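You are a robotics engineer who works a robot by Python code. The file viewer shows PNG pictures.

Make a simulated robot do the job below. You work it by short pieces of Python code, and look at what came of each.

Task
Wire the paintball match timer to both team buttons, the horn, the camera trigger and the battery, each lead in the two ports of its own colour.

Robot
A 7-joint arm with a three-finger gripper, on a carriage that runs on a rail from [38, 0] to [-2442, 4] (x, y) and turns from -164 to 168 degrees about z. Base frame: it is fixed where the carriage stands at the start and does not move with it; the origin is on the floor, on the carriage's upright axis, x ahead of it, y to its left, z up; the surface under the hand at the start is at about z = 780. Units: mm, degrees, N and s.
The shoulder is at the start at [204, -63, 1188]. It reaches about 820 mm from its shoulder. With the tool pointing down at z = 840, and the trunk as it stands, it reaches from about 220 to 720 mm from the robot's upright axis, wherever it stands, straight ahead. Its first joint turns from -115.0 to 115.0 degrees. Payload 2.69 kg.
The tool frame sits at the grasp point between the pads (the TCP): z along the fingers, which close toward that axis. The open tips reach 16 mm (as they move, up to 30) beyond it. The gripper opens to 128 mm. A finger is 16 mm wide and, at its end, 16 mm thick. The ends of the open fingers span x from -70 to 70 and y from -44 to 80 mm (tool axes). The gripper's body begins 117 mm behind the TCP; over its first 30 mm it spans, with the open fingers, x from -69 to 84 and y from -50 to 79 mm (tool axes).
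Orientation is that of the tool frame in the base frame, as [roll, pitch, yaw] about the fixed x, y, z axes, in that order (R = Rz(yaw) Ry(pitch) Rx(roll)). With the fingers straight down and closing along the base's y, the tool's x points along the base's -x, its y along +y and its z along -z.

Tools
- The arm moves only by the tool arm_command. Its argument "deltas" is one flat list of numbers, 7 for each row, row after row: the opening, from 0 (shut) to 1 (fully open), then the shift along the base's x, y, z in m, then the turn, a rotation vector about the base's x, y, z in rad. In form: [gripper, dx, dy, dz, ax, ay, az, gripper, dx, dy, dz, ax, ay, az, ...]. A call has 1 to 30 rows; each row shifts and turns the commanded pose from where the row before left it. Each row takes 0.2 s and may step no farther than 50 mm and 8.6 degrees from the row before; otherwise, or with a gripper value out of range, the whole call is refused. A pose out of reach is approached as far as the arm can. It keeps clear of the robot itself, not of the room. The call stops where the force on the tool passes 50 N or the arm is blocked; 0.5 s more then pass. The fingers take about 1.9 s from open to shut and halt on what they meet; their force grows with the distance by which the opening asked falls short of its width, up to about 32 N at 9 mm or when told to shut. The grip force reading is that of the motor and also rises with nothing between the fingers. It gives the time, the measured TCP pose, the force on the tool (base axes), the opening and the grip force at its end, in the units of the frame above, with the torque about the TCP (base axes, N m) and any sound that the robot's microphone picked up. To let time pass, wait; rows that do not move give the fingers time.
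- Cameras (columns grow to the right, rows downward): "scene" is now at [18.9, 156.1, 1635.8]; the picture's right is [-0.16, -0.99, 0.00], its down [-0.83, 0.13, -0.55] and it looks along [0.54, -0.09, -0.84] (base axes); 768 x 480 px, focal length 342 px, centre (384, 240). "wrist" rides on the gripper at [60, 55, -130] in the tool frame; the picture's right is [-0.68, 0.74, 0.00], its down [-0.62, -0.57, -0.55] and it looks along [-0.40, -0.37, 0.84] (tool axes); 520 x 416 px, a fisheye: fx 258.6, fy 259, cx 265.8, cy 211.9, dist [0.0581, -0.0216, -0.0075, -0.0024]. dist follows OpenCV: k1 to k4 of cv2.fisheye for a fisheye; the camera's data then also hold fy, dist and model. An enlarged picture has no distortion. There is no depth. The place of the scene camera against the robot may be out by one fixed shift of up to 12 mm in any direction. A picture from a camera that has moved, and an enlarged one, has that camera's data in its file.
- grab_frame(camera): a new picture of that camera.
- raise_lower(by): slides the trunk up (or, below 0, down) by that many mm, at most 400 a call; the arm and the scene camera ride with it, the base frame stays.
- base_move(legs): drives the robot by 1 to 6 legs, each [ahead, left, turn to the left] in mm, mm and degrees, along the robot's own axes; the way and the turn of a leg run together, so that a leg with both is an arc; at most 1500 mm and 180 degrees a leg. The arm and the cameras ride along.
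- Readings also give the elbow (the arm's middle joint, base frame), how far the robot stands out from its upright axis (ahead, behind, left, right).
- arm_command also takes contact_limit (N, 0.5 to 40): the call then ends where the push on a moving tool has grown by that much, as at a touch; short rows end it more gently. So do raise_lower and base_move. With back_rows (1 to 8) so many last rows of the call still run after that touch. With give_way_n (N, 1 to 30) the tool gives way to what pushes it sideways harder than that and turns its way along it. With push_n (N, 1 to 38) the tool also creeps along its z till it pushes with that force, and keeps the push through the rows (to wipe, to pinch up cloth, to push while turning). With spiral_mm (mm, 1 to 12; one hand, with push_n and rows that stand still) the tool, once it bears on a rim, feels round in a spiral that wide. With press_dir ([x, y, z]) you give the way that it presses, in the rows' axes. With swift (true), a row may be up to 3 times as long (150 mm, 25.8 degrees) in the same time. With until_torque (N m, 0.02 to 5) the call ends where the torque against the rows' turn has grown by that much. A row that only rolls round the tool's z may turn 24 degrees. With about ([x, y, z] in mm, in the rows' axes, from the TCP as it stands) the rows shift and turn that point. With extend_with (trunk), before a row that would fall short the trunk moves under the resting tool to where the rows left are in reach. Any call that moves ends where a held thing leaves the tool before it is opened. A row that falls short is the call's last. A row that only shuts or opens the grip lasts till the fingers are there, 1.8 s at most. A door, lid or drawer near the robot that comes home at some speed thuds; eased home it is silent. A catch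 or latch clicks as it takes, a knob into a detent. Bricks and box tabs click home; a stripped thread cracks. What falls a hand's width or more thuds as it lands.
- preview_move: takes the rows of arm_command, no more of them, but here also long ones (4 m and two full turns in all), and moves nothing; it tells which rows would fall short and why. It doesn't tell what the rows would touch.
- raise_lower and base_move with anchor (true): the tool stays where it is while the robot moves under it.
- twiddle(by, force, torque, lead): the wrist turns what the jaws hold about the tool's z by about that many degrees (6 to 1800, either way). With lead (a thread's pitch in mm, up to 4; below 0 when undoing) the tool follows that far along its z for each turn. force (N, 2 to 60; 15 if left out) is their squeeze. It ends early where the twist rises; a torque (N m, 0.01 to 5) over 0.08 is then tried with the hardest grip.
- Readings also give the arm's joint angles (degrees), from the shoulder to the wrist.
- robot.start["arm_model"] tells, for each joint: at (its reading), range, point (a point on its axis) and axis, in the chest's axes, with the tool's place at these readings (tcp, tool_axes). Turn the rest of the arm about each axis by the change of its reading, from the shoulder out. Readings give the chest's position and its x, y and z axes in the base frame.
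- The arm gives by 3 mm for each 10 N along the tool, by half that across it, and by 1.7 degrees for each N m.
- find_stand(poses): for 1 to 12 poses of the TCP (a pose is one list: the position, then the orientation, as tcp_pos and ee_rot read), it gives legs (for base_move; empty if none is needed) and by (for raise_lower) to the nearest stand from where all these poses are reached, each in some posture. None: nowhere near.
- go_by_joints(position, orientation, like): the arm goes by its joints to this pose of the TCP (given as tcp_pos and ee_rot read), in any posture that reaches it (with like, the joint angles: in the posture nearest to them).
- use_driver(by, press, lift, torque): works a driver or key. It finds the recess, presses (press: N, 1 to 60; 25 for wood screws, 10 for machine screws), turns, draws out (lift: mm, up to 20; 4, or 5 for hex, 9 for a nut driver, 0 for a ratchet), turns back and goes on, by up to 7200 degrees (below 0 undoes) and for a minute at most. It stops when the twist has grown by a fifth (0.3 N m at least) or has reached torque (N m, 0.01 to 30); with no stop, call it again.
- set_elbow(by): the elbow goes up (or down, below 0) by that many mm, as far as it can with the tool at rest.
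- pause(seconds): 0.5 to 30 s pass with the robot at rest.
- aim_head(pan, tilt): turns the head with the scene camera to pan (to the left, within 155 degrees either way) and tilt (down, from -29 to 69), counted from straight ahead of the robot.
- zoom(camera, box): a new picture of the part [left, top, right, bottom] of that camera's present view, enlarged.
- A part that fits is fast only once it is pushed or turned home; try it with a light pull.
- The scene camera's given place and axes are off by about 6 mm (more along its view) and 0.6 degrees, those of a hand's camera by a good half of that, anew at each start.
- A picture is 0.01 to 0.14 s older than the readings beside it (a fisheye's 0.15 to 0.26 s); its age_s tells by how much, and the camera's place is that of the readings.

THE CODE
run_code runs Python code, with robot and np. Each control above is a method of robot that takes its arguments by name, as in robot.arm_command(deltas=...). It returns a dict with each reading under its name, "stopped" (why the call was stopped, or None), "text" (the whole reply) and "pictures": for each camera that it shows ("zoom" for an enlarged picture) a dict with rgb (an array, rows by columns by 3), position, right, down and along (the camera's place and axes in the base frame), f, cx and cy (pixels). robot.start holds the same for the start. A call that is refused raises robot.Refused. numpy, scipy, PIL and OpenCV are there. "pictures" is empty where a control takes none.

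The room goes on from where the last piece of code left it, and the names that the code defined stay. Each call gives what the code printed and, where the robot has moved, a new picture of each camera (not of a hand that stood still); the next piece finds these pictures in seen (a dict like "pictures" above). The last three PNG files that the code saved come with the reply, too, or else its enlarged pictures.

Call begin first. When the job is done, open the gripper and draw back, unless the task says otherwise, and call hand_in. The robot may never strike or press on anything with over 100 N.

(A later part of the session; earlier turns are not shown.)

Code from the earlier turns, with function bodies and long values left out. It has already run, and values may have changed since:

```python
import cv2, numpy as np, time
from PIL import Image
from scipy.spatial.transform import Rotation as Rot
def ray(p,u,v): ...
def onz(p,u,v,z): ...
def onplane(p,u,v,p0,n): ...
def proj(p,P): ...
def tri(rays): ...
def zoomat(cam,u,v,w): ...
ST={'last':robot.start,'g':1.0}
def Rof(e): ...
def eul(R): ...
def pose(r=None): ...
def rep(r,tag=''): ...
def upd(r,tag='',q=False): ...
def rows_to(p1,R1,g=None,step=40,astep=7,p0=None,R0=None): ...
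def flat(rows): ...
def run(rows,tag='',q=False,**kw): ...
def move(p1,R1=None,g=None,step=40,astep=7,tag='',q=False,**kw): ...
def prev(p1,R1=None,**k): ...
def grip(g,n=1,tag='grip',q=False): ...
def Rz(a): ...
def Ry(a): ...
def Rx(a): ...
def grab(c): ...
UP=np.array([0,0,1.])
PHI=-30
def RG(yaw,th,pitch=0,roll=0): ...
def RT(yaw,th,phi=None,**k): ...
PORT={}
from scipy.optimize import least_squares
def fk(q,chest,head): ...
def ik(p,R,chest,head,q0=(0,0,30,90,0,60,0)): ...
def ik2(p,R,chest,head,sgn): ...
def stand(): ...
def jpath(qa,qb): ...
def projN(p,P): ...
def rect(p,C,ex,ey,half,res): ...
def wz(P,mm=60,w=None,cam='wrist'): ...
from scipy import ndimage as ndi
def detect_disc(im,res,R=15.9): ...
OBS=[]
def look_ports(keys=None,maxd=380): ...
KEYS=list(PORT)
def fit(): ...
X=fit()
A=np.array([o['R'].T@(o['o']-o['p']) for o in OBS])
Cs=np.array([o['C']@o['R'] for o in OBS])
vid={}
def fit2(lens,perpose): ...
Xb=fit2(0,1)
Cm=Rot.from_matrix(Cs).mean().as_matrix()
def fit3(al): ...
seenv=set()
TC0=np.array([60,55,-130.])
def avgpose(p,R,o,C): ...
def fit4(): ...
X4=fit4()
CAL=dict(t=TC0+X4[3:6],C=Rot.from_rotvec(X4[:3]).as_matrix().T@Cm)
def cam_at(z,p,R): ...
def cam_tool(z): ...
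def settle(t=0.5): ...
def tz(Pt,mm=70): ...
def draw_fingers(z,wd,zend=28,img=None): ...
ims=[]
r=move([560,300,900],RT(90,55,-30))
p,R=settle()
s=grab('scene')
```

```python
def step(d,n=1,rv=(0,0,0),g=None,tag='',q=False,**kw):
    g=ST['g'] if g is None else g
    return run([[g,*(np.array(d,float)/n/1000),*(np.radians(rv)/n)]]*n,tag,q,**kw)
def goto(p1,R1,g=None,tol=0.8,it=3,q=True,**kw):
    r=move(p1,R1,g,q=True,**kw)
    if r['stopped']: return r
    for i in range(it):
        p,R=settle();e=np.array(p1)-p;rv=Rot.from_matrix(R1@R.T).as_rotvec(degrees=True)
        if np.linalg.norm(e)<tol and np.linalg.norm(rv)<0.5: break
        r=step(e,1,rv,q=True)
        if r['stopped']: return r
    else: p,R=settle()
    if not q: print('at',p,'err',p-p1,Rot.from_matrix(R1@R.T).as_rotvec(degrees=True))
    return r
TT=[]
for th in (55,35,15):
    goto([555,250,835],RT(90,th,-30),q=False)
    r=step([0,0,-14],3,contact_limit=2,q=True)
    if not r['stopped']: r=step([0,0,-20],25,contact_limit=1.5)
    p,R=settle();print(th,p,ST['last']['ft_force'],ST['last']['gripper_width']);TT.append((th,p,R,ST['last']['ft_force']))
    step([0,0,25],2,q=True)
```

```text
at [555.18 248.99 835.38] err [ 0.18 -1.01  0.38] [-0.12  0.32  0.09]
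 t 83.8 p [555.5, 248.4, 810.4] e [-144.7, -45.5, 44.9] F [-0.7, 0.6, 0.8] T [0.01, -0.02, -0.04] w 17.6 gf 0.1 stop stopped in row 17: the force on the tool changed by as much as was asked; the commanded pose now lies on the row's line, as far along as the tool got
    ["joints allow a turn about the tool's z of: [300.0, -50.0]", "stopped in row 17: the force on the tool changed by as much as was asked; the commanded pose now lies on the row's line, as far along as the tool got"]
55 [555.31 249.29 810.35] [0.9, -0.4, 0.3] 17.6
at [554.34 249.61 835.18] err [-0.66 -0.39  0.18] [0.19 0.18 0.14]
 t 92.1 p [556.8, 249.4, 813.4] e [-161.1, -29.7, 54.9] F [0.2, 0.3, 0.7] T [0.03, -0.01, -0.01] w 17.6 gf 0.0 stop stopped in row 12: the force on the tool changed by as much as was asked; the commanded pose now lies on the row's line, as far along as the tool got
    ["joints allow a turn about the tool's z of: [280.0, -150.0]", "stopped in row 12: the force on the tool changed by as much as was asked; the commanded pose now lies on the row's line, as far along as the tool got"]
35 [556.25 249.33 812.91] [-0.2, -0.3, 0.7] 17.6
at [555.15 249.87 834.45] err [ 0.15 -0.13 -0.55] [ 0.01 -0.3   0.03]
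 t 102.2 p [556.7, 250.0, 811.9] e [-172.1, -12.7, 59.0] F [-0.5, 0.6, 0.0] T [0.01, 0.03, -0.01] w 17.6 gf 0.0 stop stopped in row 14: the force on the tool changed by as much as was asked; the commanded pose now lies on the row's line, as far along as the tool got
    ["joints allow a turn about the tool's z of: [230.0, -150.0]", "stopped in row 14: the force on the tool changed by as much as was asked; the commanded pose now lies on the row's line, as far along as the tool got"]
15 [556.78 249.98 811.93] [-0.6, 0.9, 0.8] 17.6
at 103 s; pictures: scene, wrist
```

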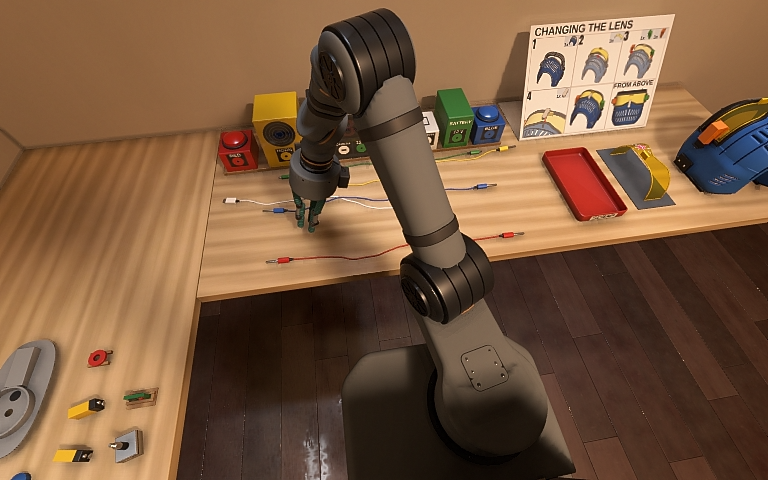

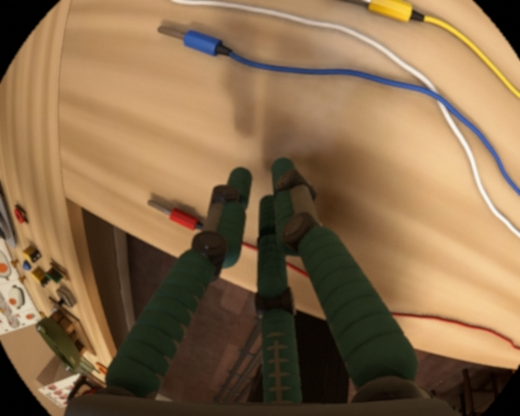

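```python
ZT=780.0
def wzw(P,mm=70):
    w=cam_at(ST['w'],ST['pa'],ST['Ra']);z=wz(np.array(P,float),mm,w)
    return None if z is None else cam_at(z,ST['pa'],ST['Ra'])
from PIL import ImageDraw
def grid(im,C,ex,ey,res,st=10,lab=(1,0)):
    im=Image.fromarray(np.ascontiguousarray(im));d=ImageDraw.Draw(im);W,H=im.size
    c0=np.array(C)@np.abs(ex);c1=np.array(C)@np.abs(ey);s0=np.sum(ex);s1=np.sum(ey)
    for t in np.arange(np.ceil((c0-W*res/2)/st)*st,c0+W*res/2,st):
        u=(W-1)/2+(t-c0)*s0/res;d.line([u,0,u,8],fill=(0,0,0));d.line([u,H-8,u,H],fill=(0,0,0));d.text((u+2,8),'%g'%t,fill=(0,0,0))
    for t in np.arange(np.ceil((c1-H*res/2)/st)*st,c1+H*res/2,st):
        v=(H-1)/2+(t-c1)*s1/res;d.line([0,v,8,v],fill=(0,0,0));d.line([W-8,v,W,v],fill=(0,0,0));d.text((10,v-5),'%g'%t,fill=(0,0,0))
    return np.array(im)
def top(z,C,half=(50,30),res=0.125,st=10):
    ex=np.array([0,-1.,0]);ey=np.array([-1.,0,0])
    return grid(rect(z,C,ex,ey,half,res),C,ex,ey,res,st)
goto([600,400,850],RT(90,15,-30));p,R=settle();print('cam',p+R@CAL['t'])
ims=[]
for C in ([622,330,786],[678,447,785],[738,308,785],[684,218,786]):
    z=wzw(C,110)
    if z is not None: ims.append(top(z,C))
while len(ims)<4: ims.append(ims[0]*0)
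Image.fromarray(np.vstack([np.hstack(ims[:2]),np.hstack(ims[2:])])).save('a.png')
```

```text
cam [678.21 389.65 981.76]
at 109 s; pictures: scene, wrist, a.png
```

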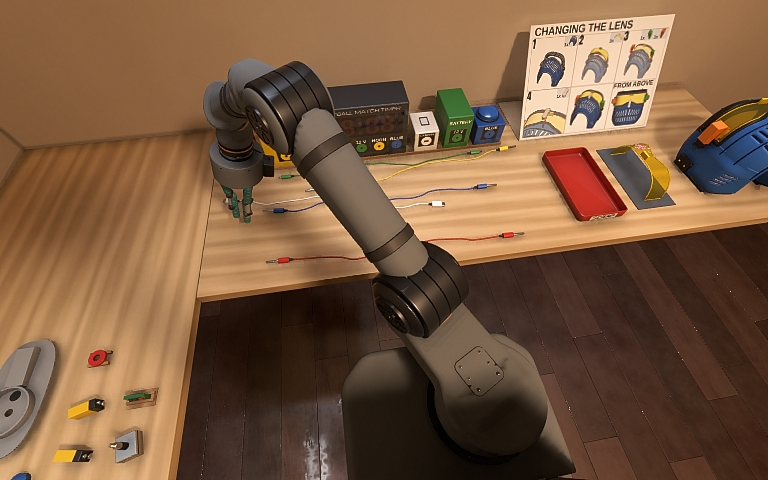

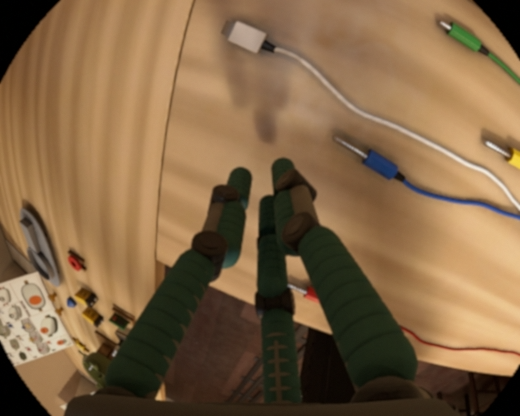

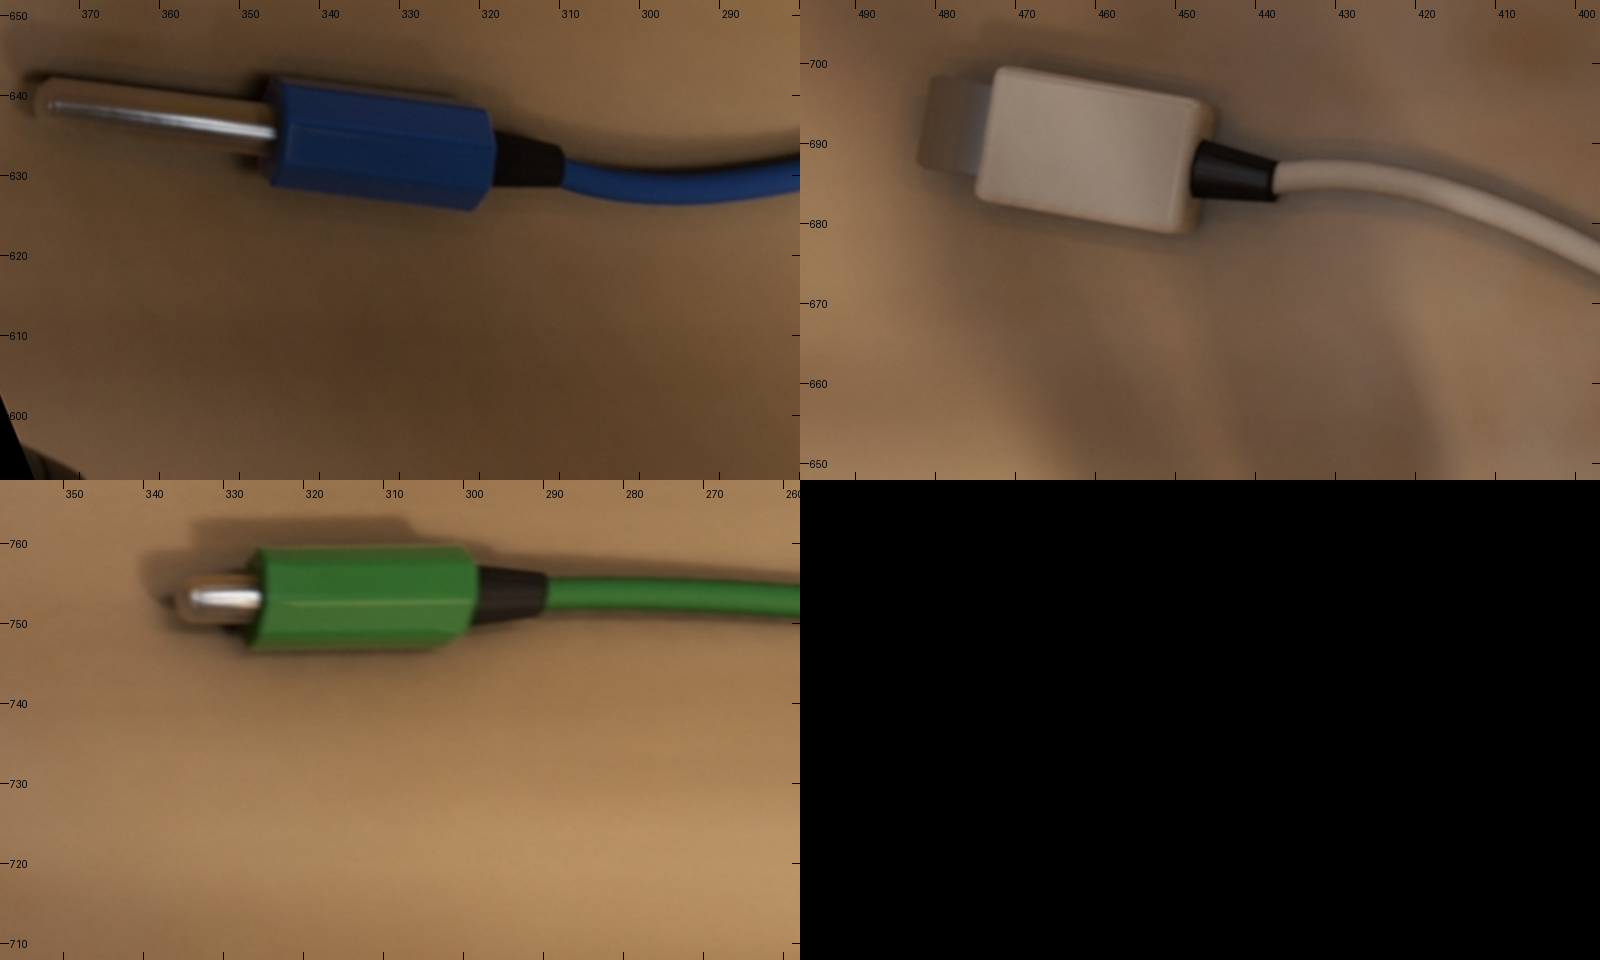

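```python
move([560,250,920],RT(90,40,-30),q=True)
r=move([520,-300,950],RT(-60,40,-30));print(r['joint angles'])
def scene_tiles():
    out=[]
    s=grab('scene')
    for y in (400,150,-100,-320):
        u,v=proj(s,[680,y,790]);out.append(zoomat('scene',u,v+5,170))
    for y in (380,100,-180):
        u,v=proj(s,[520,y,790]);out.append(zoomat('scene',u,v,190))
    return out
settle();TL=scene_tiles()
s=grab('scene');SO=[]
for k in KEYS:
    z=wz(PORT[k],150,s,'scene')
    im=rect(z,PORT[k],[0,-1,0],[0,0,-1],40,0.2);c,rad,q=detect_disc(im,0.2);print(k,c,round(rad,1),q)
    if q>0.6:
        d=PORT[k]+[0,-c[0],-c[1]]-z['position'];SO.append((PORT[k],d/np.linalg.norm(d)))
Image.fromarray(TL[1]['rgb']).save('a.png')
```

```text
t 117.3 p [516.2, -301.3, 949.7] e [-157.4, -33.6, -97.0] F [0.5, -0.3, 0.4] T [-0.01, 0.02, -0.01] w 17.6 gf 0.0 stop None
    ["joints allow a turn about the tool's z of: [290.0, -150.0]"]
[-40.8, 90.0, 23.0, 114.7, -68.7, 8.7, -77.5]
Tred [-7.59 -4.73] 15.2 0.7166666666666667
Twhite [-8.2  -4.36] 15.0 0.9666666666666667
Tgreen [-8.95 -4.28] 14.9 0.9083333333333333
Tyellow [-9.52 -4.6 ] 15.1 0.8666666666666667
Tblue [ 2.21 -6.14] 15.9 0.2916666666666667
Dyellow [-5.89 -2.57] 15.7 0.5833333333333334
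Dred [-4.58 -4.53] 15.2 0.6333333333333333
Dwhite [-18.64 -16.46] 15.9 0.19166666666666668
Dgreen [-18.82  23.68] 16.1 0.25833333333333336
Dblue [ 13.99 -25.36] 15.6 0.19166666666666668
at 118 s; pictures: scene, wrist, a.png
```

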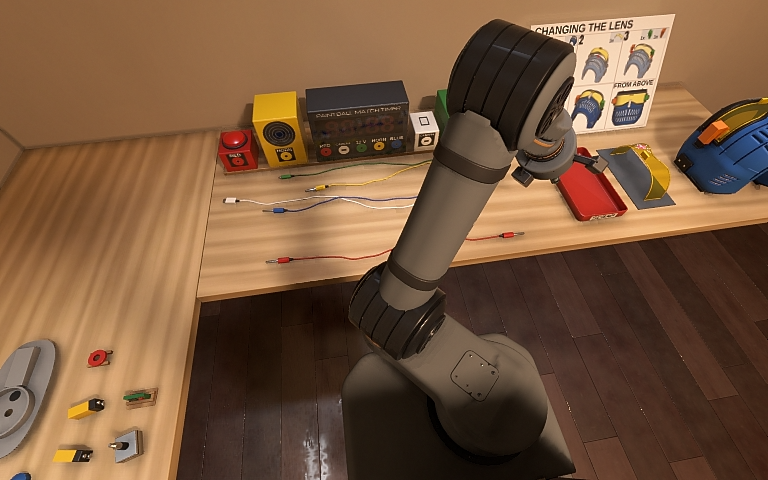

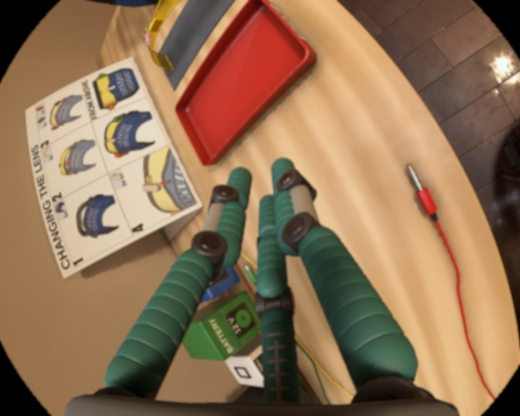

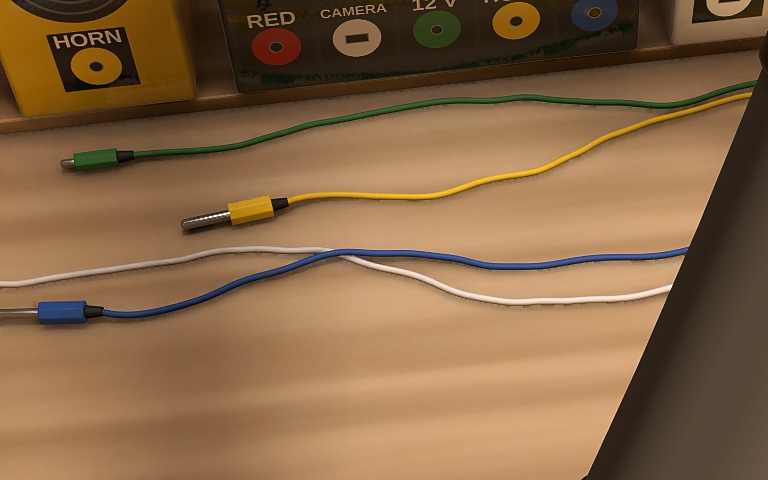

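```python
def byj(tp,R,sgn=-1,go=True):
    tp=np.array(tp,float);q,e=ik2(tp,R,*stand(),sgn);q[6]=(q[6]+180)%360-180;q[4]=(q[4]+180)%360-180;print(q,round(e,2))
    jpath(ST['last']['joint angles'],q)
    if go:
        r=upd(robot.go_by_joints(position=tp.tolist(),orientation=eul(R).tolist(),like=q.tolist()),q=True);print(r['joint angles'],r['tcp_pos'])
byj([660,-240,930],RT(0,45,-30),go=False)
```

```text
[  33.47    0.     21.45  129.87  -57.73  -29.29 -104.53] 0.0
min [ 520.26 -298.39  927.43] max [ 665.1  -240.    948.62]
at 118 s; pictures: none, as the robot has not moved
```

```python
byj([660,-240,930],RT(0,45,-30))
goto([690,-330,880],RT(0,35,-30));p,R=settle();print(ST['last']['joint angles'],p+R@CAL['t'])
z1=wzw([760,-280,786],260);z1b=wzw([640,-215,786],120)
a=top(z1,[755,-280,786],(110,60),0.2)
goto([720,-200,860],RT(0,55,90),g=0.14) if False else None
Image.fromarray(a).save('a.png')
```

```text
[  33.47    0.     21.45  129.87  -57.73  -29.29 -104.53] 0.0
min [ 520.26 -298.39  927.43] max [ 665.1  -240.    948.62]
[32.9, 0.2, 21.7, 129.6, -57.6, -29.1, -104.4] [660.5, -239.2, 930.1]
[39.2, -2.9, 39.6, 99.1, -113.2, -26.6, -52.0] [ 634.56 -409.1   997.6 ]
at 126 s; pictures: scene, wrist, a.png
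```

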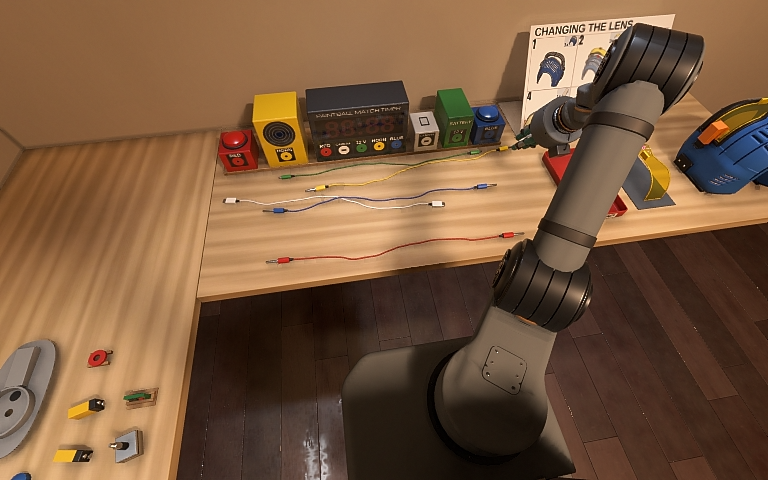

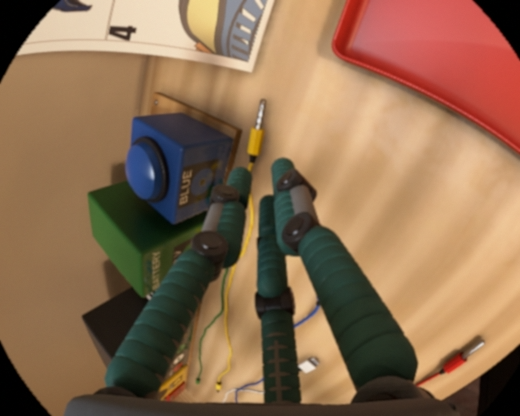

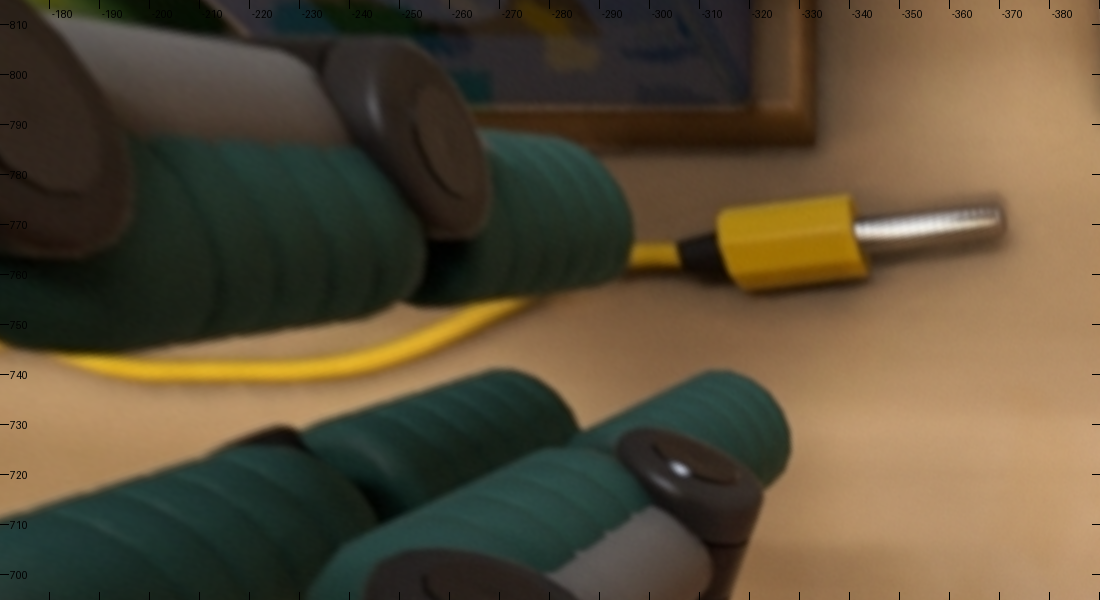

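```python
TL=scene_tiles();s=grab('scene');SO=[]
for k in KEYS:
    z=wz(PORT[k],150,s,'scene')
    im=rect(z,PORT[k],[0,-1,0],[0,0,-1],40,0.2);c,rad,q=detect_disc(im,0.2,15.2)
    if q>0.7:
        d=PORT[k]+[0,-c[0],-c[1]]-z['position'];SO.append((PORT[k],d/np.linalg.norm(d)))
print(len(SO))
def f(x): return np.r_[np.concatenate([np.cross(P-s['position']-x[:3],Rot.from_rotvec(np.radians(x[3:])).apply(d)) for P,d in SO])/0.3,x[:3]/8,x[3:]/0.6]
SC=least_squares(f,np.zeros(6));print(SC.x,np.abs(SC.fun[:-6]).max()*0.3);SC=SC.x
def scor(z):
    q=dict(z);q['position']=z['position']+SC[:3];Rr=Rot.from_rotvec(np.radians(SC[3:]))
    for k in('right','down','along'): q[k]=Rr.apply(z[k])
    return q
def mosaic(TL,C=(630,70,783),half=(480,210),res=0.7):
    ex=np.array([0,-1.,0]);ey=np.array([-1.,0,0]);out=None
    for z in [grab('scene')]+TL[::-1]:
        z=scor(z);im=rect(z,C,ex,ey,half,res);zz=dict(z);zz['rgb']=np.full(z['rgb'].shape[:2],255,'u1');m=rect(zz,C,ex,ey,half,res)>250
        m=ndi.binary_erosion(m,iterations=2)
        if out is None: out=im
        else: out[m]=im[m]
    return grid(out,C,ex,ey,res,50)
Image.fromarray(mosaic(TL)).save('a.png')
zA=wzw([787,-290,800],130)
goto([690,-190,860],RT(0,55,-30),g=0.9);settle();zB=wzw([787,-250,800],190)
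Image.fromarray(np.vstack([np.hstack([grid(rect(z,[787.3,-270,810],[0,-1,0],[0,0,-1],(80,45),0.2),[787.3,-270,810],np.array([0,-1,0]),np.array([0,0,-1]),0.2) for z in (zA,zB)]),np.hstack([top(z,[765,-270,786],(80,40),0.2) for z in (zA,zB)])])).save('b.png')
print(zB['position'])
```

```text
10
[-8.17 -7.3   5.83 -0.02  0.11 -0.05] 0.052979758167737145
[ 596.66 -267.72  953.71]
at 130 s; pictures: scene, wrist, a.png, b.png
```

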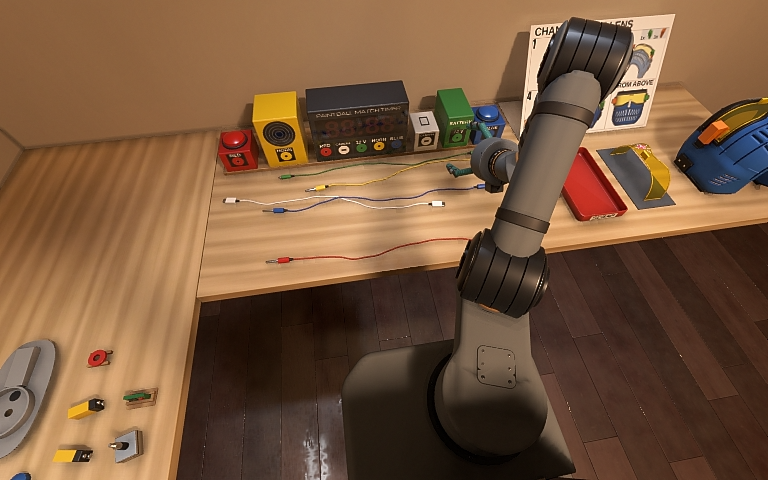

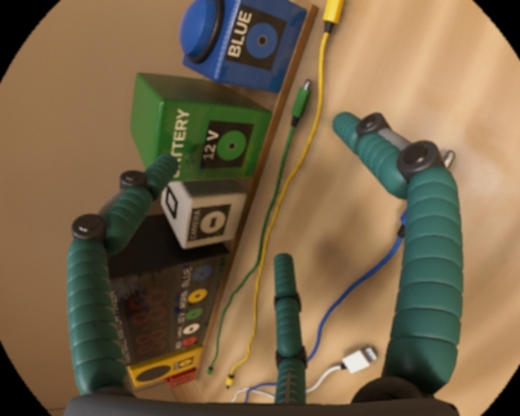

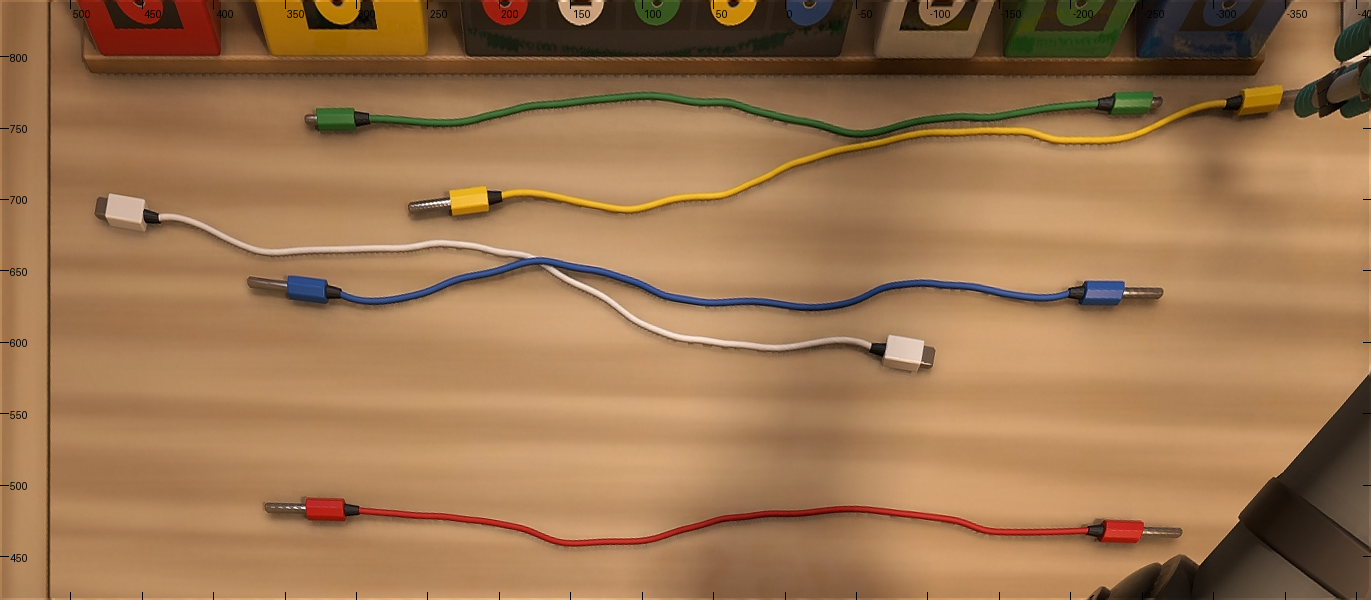

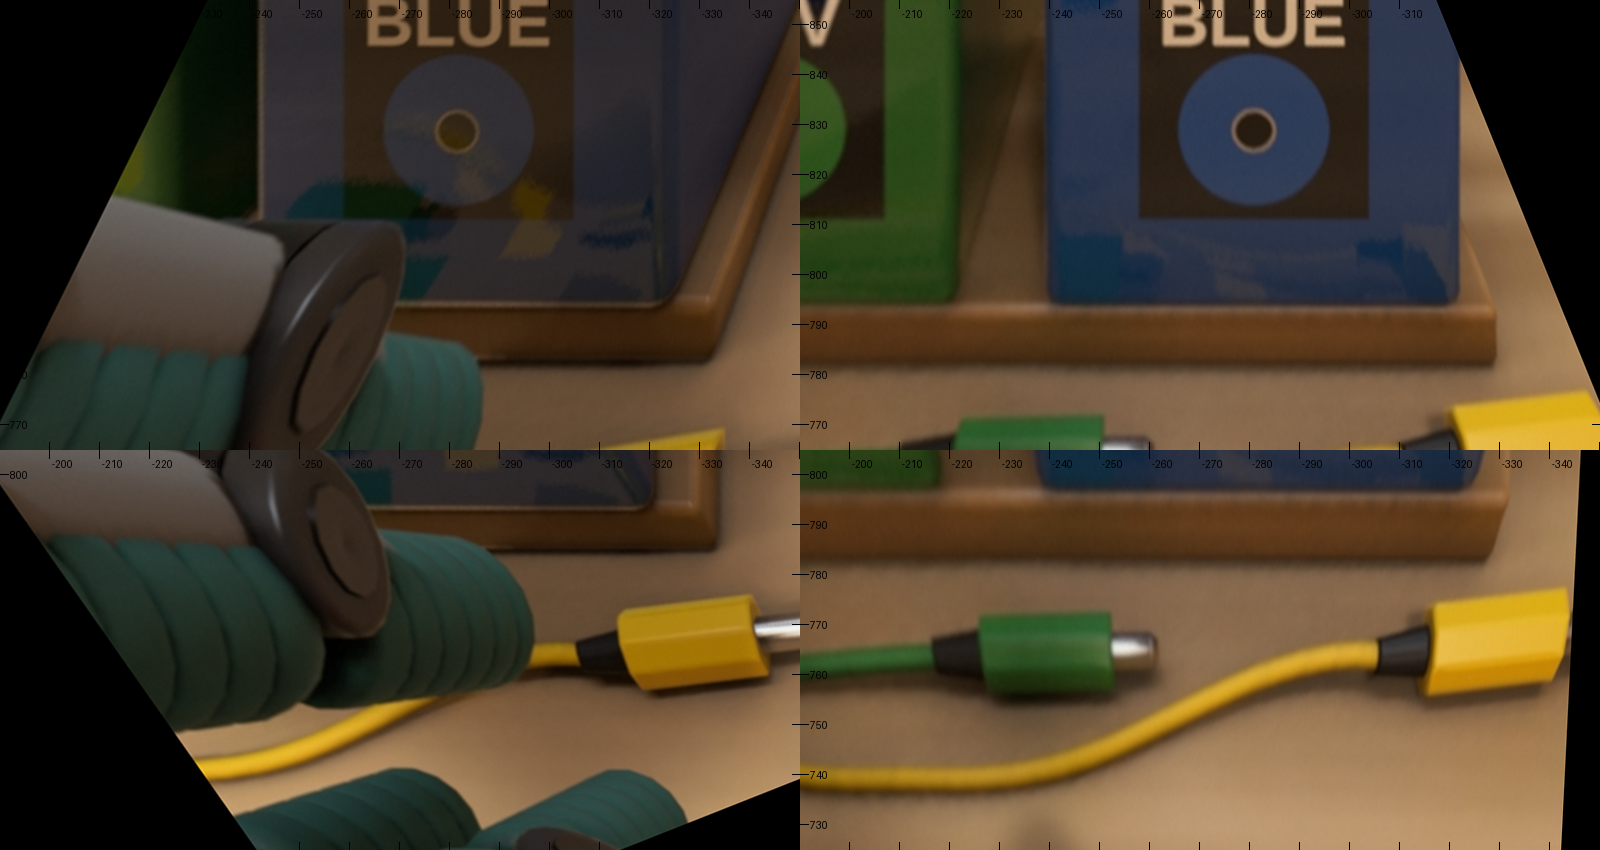

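```python
ZT=780.5
def Lf(w): rho=w/2+8;return 30-(70-np.sqrt(70**2-(rho-30)**2))
def EG(w): return np.array([0,-(w/2+8)/2,Lf(w)])
def tcp_low(Pl,yaw,th,w):
    "TCP such that the mid of the two lower fingers' lowest rim points is at Pl"
    return np.array(Pl,float)-RG(yaw,th)@(EG(w)+[0,-8,0])
def tiny(): Image.fromarray(np.zeros((8,8,3),'u1')).save('a.png')
P=np.array([767.5,-327,ZT+12.1+12])
goto(tcp_low(P+[-30,0,30],0,55,6),RT(0,55,-30),g=6/128)
goto(tcp_low(P,0,55,6),RT(0,55,-30),q=False)
print(ST['last']['joint angles'],ST['last']['ft_force'])
z=wzw([770,-327,800],120);Image.fromarray(np.rot90(z['rgb'],-1)).save('a.png')
```

```text
at [ 752.01 -325.31  830.75] err [-0.81  1.69 -0.61] [-0.06  0.01  0.03]
[32.9, 6.1, 56.1, 100.9, -43.0, -45.4, -115.2] [0.0, 0.3, -0.6]
at 137 s; pictures: scene, wrist, a.png
```

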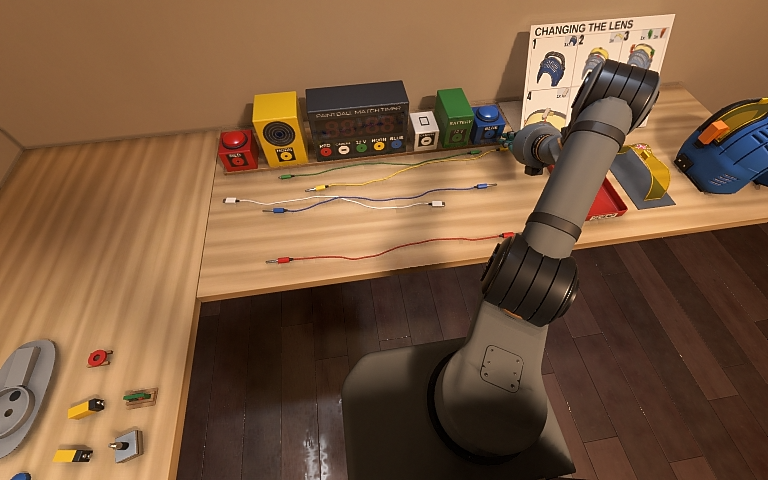

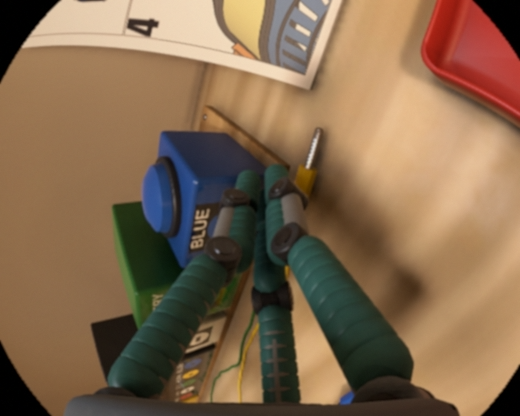

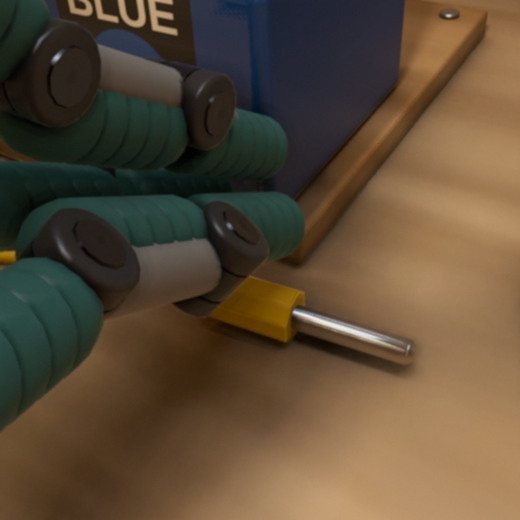

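```python
step([0,-3,0],1,q=True)
r=step([0,0,-16],16,contact_limit=3)
p,R=settle();print(p,ST['last']['ft_force'])
r=step([0,0,-0.6],1,q=True);p,R=settle();print(p,ST['last']['ft_force'])
r=step([-30,4,0],8);p,R=settle();print(p,ST['last']['ft_force'])
z=wzw([745,-327,800],120);Image.fromarray(np.rot90(z['rgb'],-1)).save('a.png')
```

```text
t 141.0 p [753.5, -328.8, 819.9] e [-144.5, -45.2, -45.3] F [0.0, -0.3, 0.2] T [-0.01, 0.0, 0.01] w 5.5 gf 0.1 stop stopped in row 15: the force on the tool changed by as much as was asked; the commanded pose now lies on the row's line, as far along as the tool got
    ["joints allow a turn about the tool's z of: [290.0, -60.0]", "stopped in row 15: the force on the tool changed by as much as was asked; the commanded pose now lies on the row's line, as far along as the tool got"]
[ 753.04 -329.09  819.17] [-0.4, -0.4, 0.4]
[ 753.04 -329.17  818.85] [-0.1, 0.1, 1.7]
 t 144.2 p [722.9, -324.4, 818.6] e [-144.5, -45.2, -45.4] F [0.2, -0.2, -0.6] T [-0.02, -0.04, -0.02] w 6.1 gf 0.1 stop None
    ["joints allow a turn about the tool's z of: [290.0, -50.0]"]
[ 722.59 -324.56  819.  ] [0.6, -0.4, 1.0]
at 145 s; pictures: scene, wrist, a.png
```

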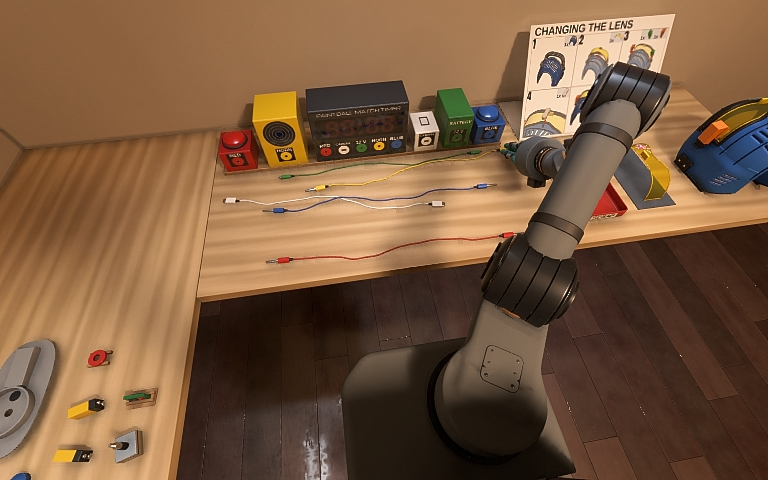

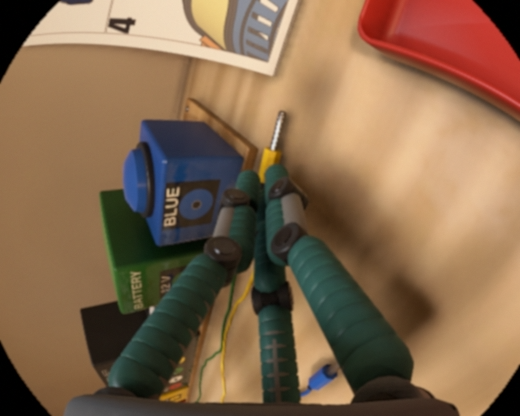

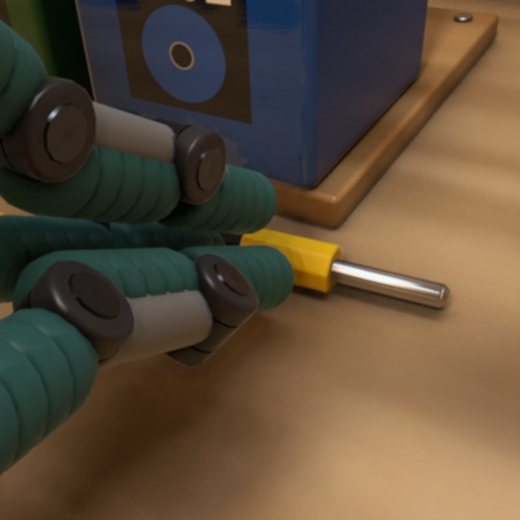

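```python
step([-15,0,25],2,q=True)
goto(tcp_low([735,-150,ZT+60],0,40,6),RT(0,40,-30))
p,R=settle();print(p+R@CAL['t'],ST['last']['joint angles'])
z=wzw([750,-260,783],230);Image.fromarray(top(z,[750,-260,783],(120,45),0.2)).save('a.png')
```

```text
[ 661.72 -228.63  985.42] [17.0, 1.9, 33.7, 120.7, -38.7, -20.3, -117.1]
at 151 s; pictures: scene, wrist, a.png
```

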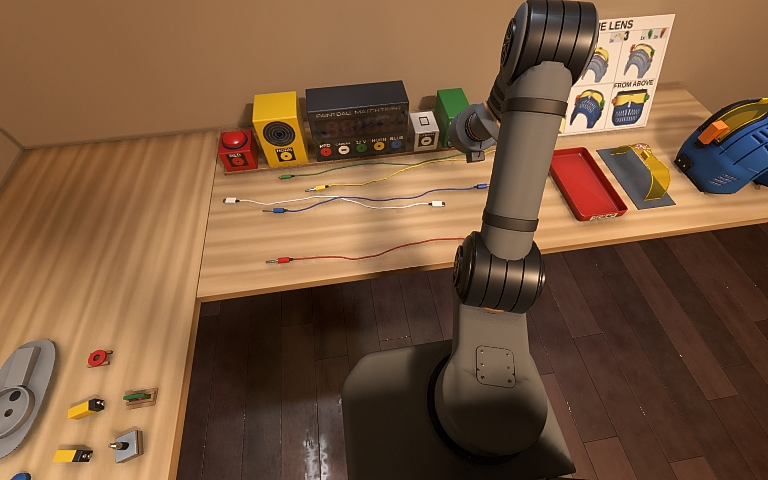

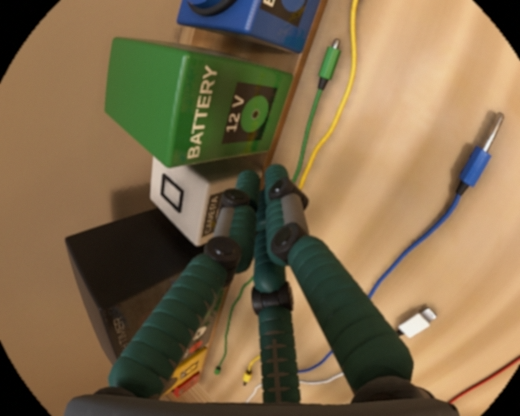

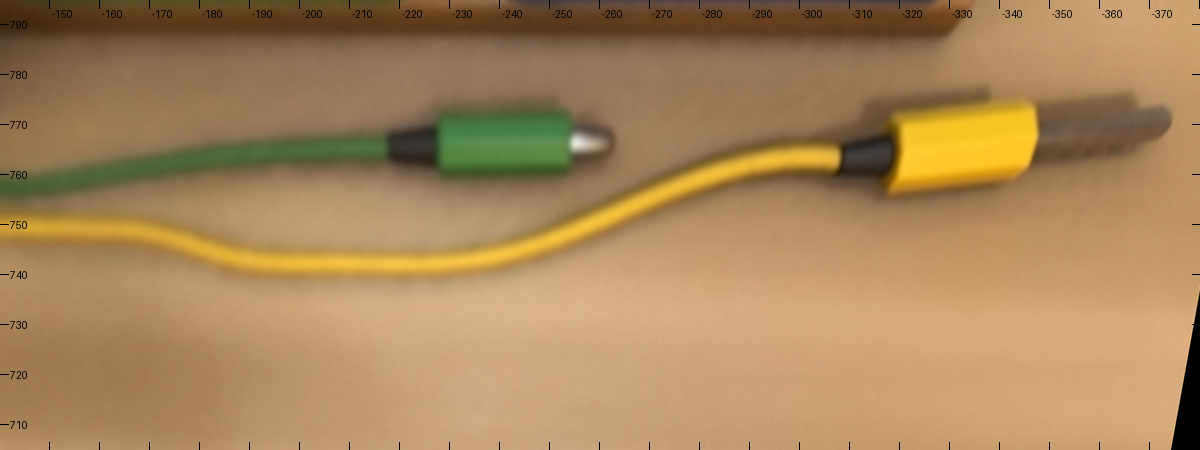

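```python
def down_touch(dmax=16,lim=2.0):
    r=step([0,0,-dmax],int(dmax),contact_limit=lim,q=True)
    p,R=settle();return r['stopped'] is not None,p,R
def lowpt(yaw,th):
    return ST['pa']+RG(yaw,th)@(EG(ST['last']['gripper_width'])+[0,-8,0])
goto(tcp_low([750,-205,ZT+12],0,40,6),RT(0,40,-30),q=False)
t,p,R=down_touch();print(t,lowpt(0,40),ST['last']['ft_force'])
r=step([-40,5,0],8);p,R=settle();print(lowpt(0,40),ST['last']['ft_force'])
z=wzw([735,-260,790],160);Image.fromarray(np.rot90(z['rgb'],-1)).save('a.png')
```

```text
at [ 741.43 -207.2   821.07] err [-1.32 -2.2  -1.08] [ 0.01  0.32 -0.08]
 t 159.1 p [740.9, -207.3, 810.0] e [-157.0, -34.1, -37.1] F [0.5, -0.2, 0.2] T [0.01, 0.02, -0.01] w 6.1 gf 0.1 stop stopped in row 16: the force on the tool changed by as much as was asked; the commanded pose now lies on the row's line, as far along as the tool got
    ["joints allow a turn about the tool's z of: [290.0, -160.0]", "stopped in row 16: the force on the tool changed by as much as was asked; the commanded pose now lies on the row's line, as far along as the tool got"]
True [ 747.99 -206.73  780.12] [0.2, -0.5, -0.1]
 t 161.7 p [703.6, -202.3, 810.0] e [-157.2, -33.7, -36.9] F [0.6, -0.4, 0.0] T [0.01, 0.01, -0.01] w 6.1 gf 0.0 stop None
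    ["joints allow a turn about the tool's z of: [300.0, -160.0]"]
[ 710.35 -202.04  779.88] [-0.4, -1.3, 0.0]
at 162 s; pictures: scene, wrist, a.png
```

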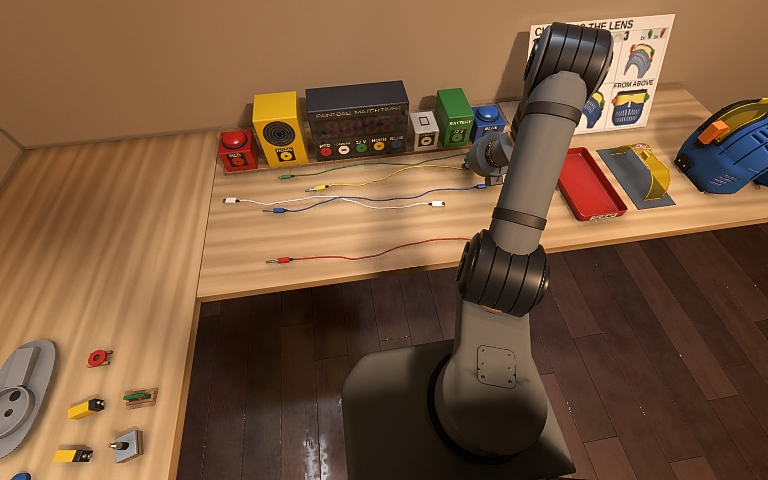

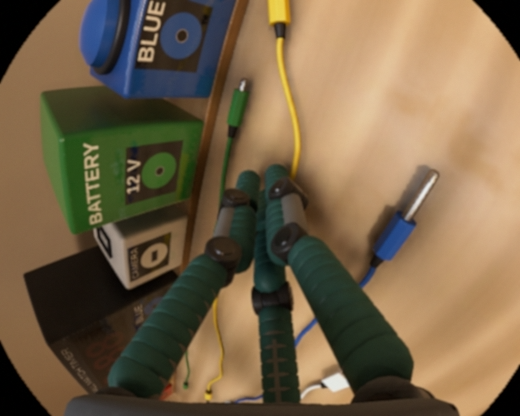

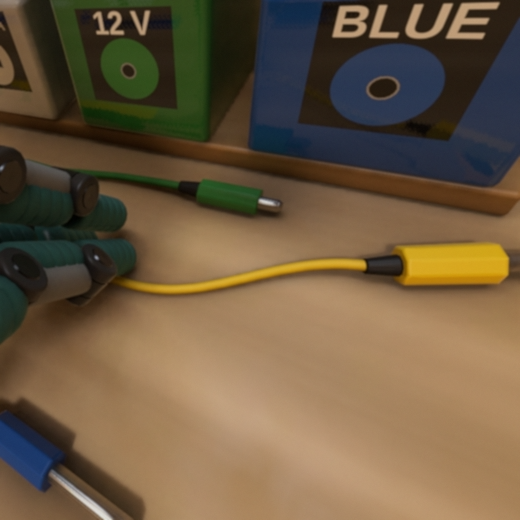

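```python
z=wzw([735,-260,783],230);a=top(z,[730,-260,783],(120,55),0.25)
r=step([-40,12,0],8);p,R=settle();print(lowpt(0,40),ST['last']['ft_force'])
step([8,0,2],1,q=True);step([5,0,55],3,q=True);settle()
z=wzw([715,-250,783],260);b=top(z,[715,-250,783],(120,70),0.25)
Image.fromarray(np.vstack([a,b])).save('a.png')
```

```text
t 164.1 p [663.7, -191.2, 809.1] e [-157.1, -33.9, -36.9] F [1.2, -0.1, 2.6] T [-0.02, -0.01, 0.0] w 5.6 gf 0.1 stop None
    ["joints allow a turn about the tool's z of: [300.0, -40.0]"]
[ 670.55 -189.83  779.74] [1.2, -1.5, 2.1]
at 167 s; pictures: scene, wrist, a.png
```

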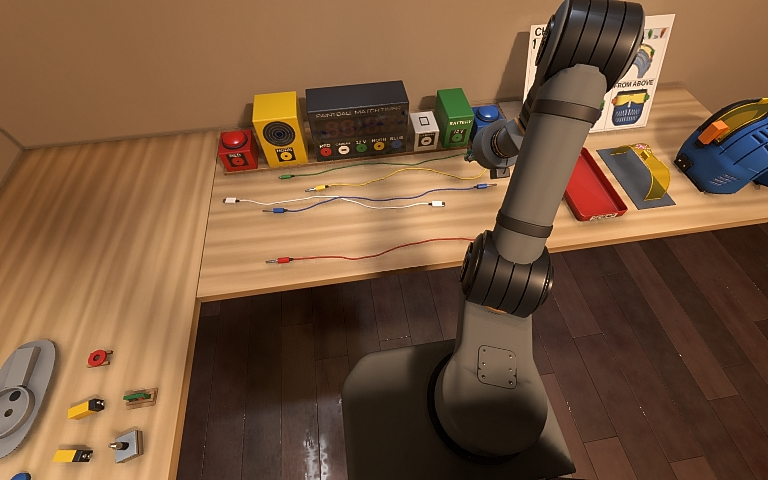

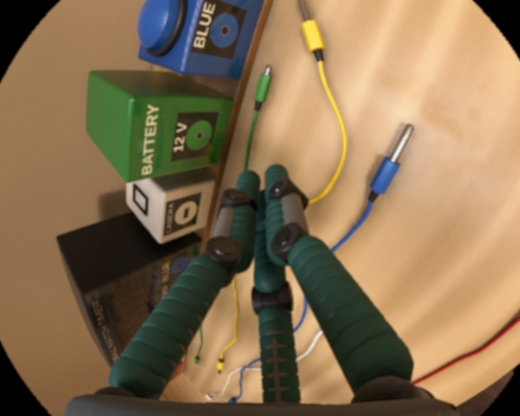

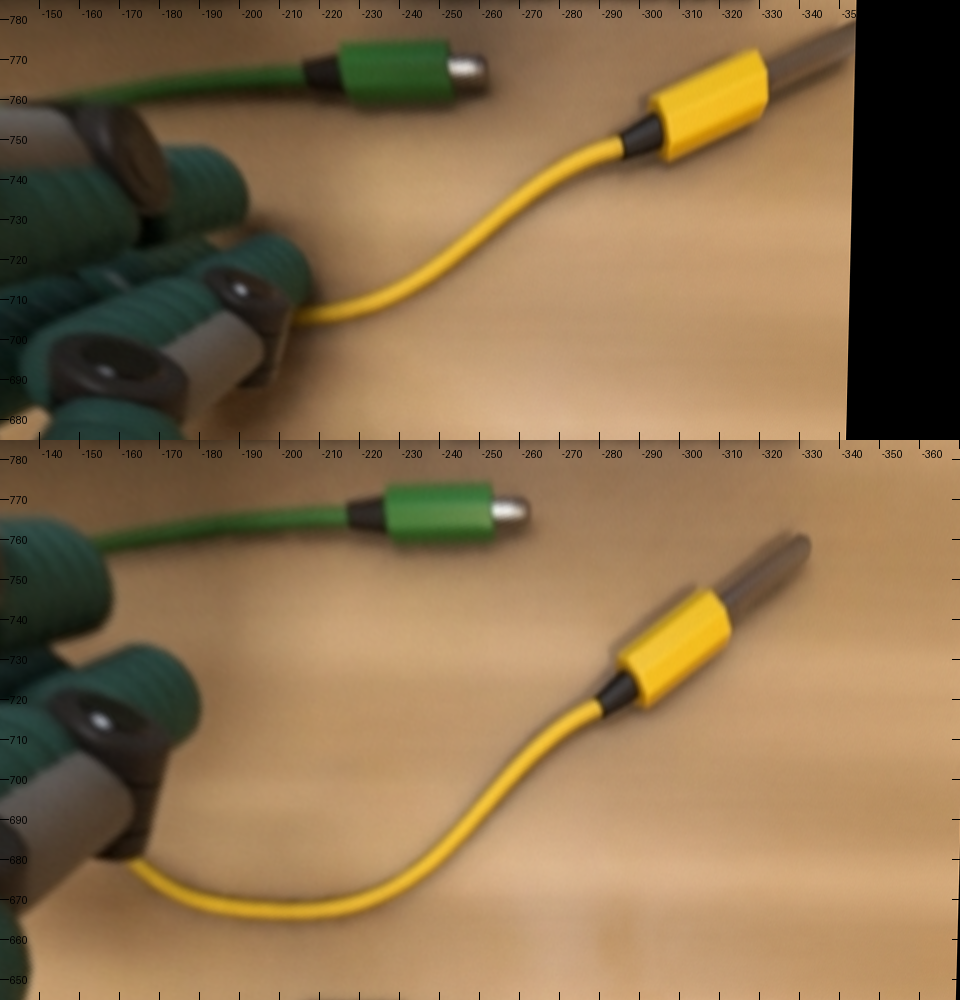

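```python
r=upd(robot.raise_lower(by=60),q=True);print(r['chest position'])
def dirv(yaw): return np.array([np.cos(np.radians(yaw)),np.sin(np.radians(yaw)),0])
def tcp_E(Exy,yaw,th,w,h=0):
    "TCP with finger-end centre over Exy (at width w) and lowest rim h over the table"
    E=np.array([Exy[0],Exy[1],ZT+8*np.sin(np.radians(th))+h]);return E-RG(yaw,th)@EG(w)
def Ew(): 
    G=ST['Ra']@Rz(PHI-90);return ST['pa']+G@EG(ST['last']['gripper_width'])
DIM=dict(jack=dict(R=7,pin=30,rp=3.175,h=6.06),barrel=dict(R=6,pin=9.5,rp=2.9,h=5.2),usb=dict(R=8.25,pin=9,rp=6,h=4))
def plug_lines(kind,J,a,up=UP,roll=0):
    "wire model; J = cord end of the relief"
    D=DIM[kind];a=np.array(a,float);l=np.cross(up,a);l/=np.linalg.norm(l);u=np.cross(a,l);J=np.array(J,float)
    c,s=np.cos(np.radians(roll)),np.sin(np.radians(roll));l,u=c*l+s*u,c*u-s*l
    if kind=='usb': sec=[(8.25,4),(-8.25,4),(-8.25,-4),(8.25,-4)];ps=[(6,2.25),(-6,2.25),(-6,-2.25),(6,-2.25)]
    else:
        sec=[(D['R']*np.cos(t),D['R']*np.sin(t)) for t in np.radians(np.arange(0,360,60))];ps=[(D['rp']*np.cos(t),D['rp']*np.sin(t)) for t in np.radians(np.arange(0,360,30))]
    rs=[(2.7*np.cos(t),2.7*np.sin(t)) for t in np.radians(np.arange(0,360,30))]
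    ring=lambda S,x:[J+a*x+l*p+u*q for p,q in S]
    L=[]
    for S,x in ((sec,10),(sec,36),(ps,36),(ps,36+D['pin']),(rs,0)):
        r_=ring(S,x);L+=[(r_[i],r_[(i+1)%len(r_)]) for i in range(len(r_))]
    L+=list(zip(ring(sec,10),ring(sec,36)));L.append((J,J+a*(36+D['pin'])))
    return L
def overlay(z,L,sc=1.5,col=(255,0,255),im=None):
    im=cv2.resize(z['rgb'],None,fx=sc,fy=sc,interpolation=cv2.INTER_CUBIC) if im is None else im
    for A,B in L:
        cv2.line(im,tuple(int(round((x*sc-.5)*16)) for x in proj(z,A)),tuple(int(round((x*sc-.5)*16)) for x in proj(z,B)),col,1,cv2.LINE_AA,4)
    return im
J=np.array([716.1,-280.2,ZT+6.06]);yaw=-50.4;TH=40
prev(tcp_E(J+15*dirv(yaw),yaw,TH,28,22),RT(yaw,TH))
goto(tcp_E(J+15*dirv(yaw),yaw,TH,28,50),RT(yaw,TH),g=28/128,it=0)
goto(tcp_E(J+15*dirv(yaw),yaw,TH,28,22),RT(yaw,TH),q=False);print(ST['last']['joint angles'])
z=wzw(J+30*dirv(yaw),100);Image.fromarray(np.rot90(overlay(z,plug_lines('jack',J,dirv(yaw))),-1)).save('a.png')
```

```text
[36.0, 0.2, 1120.9]
every row is in reach
at [ 719.18 -284.01  836.64] err [ 0.25 -0.39 -0.7 ] [0.18 0.11 0.11]
[-53.7, 86.7, 76.1, 49.8, -42.5, 21.7, -106.6]
at 176 s; pictures: scene, wrist, a.png
```

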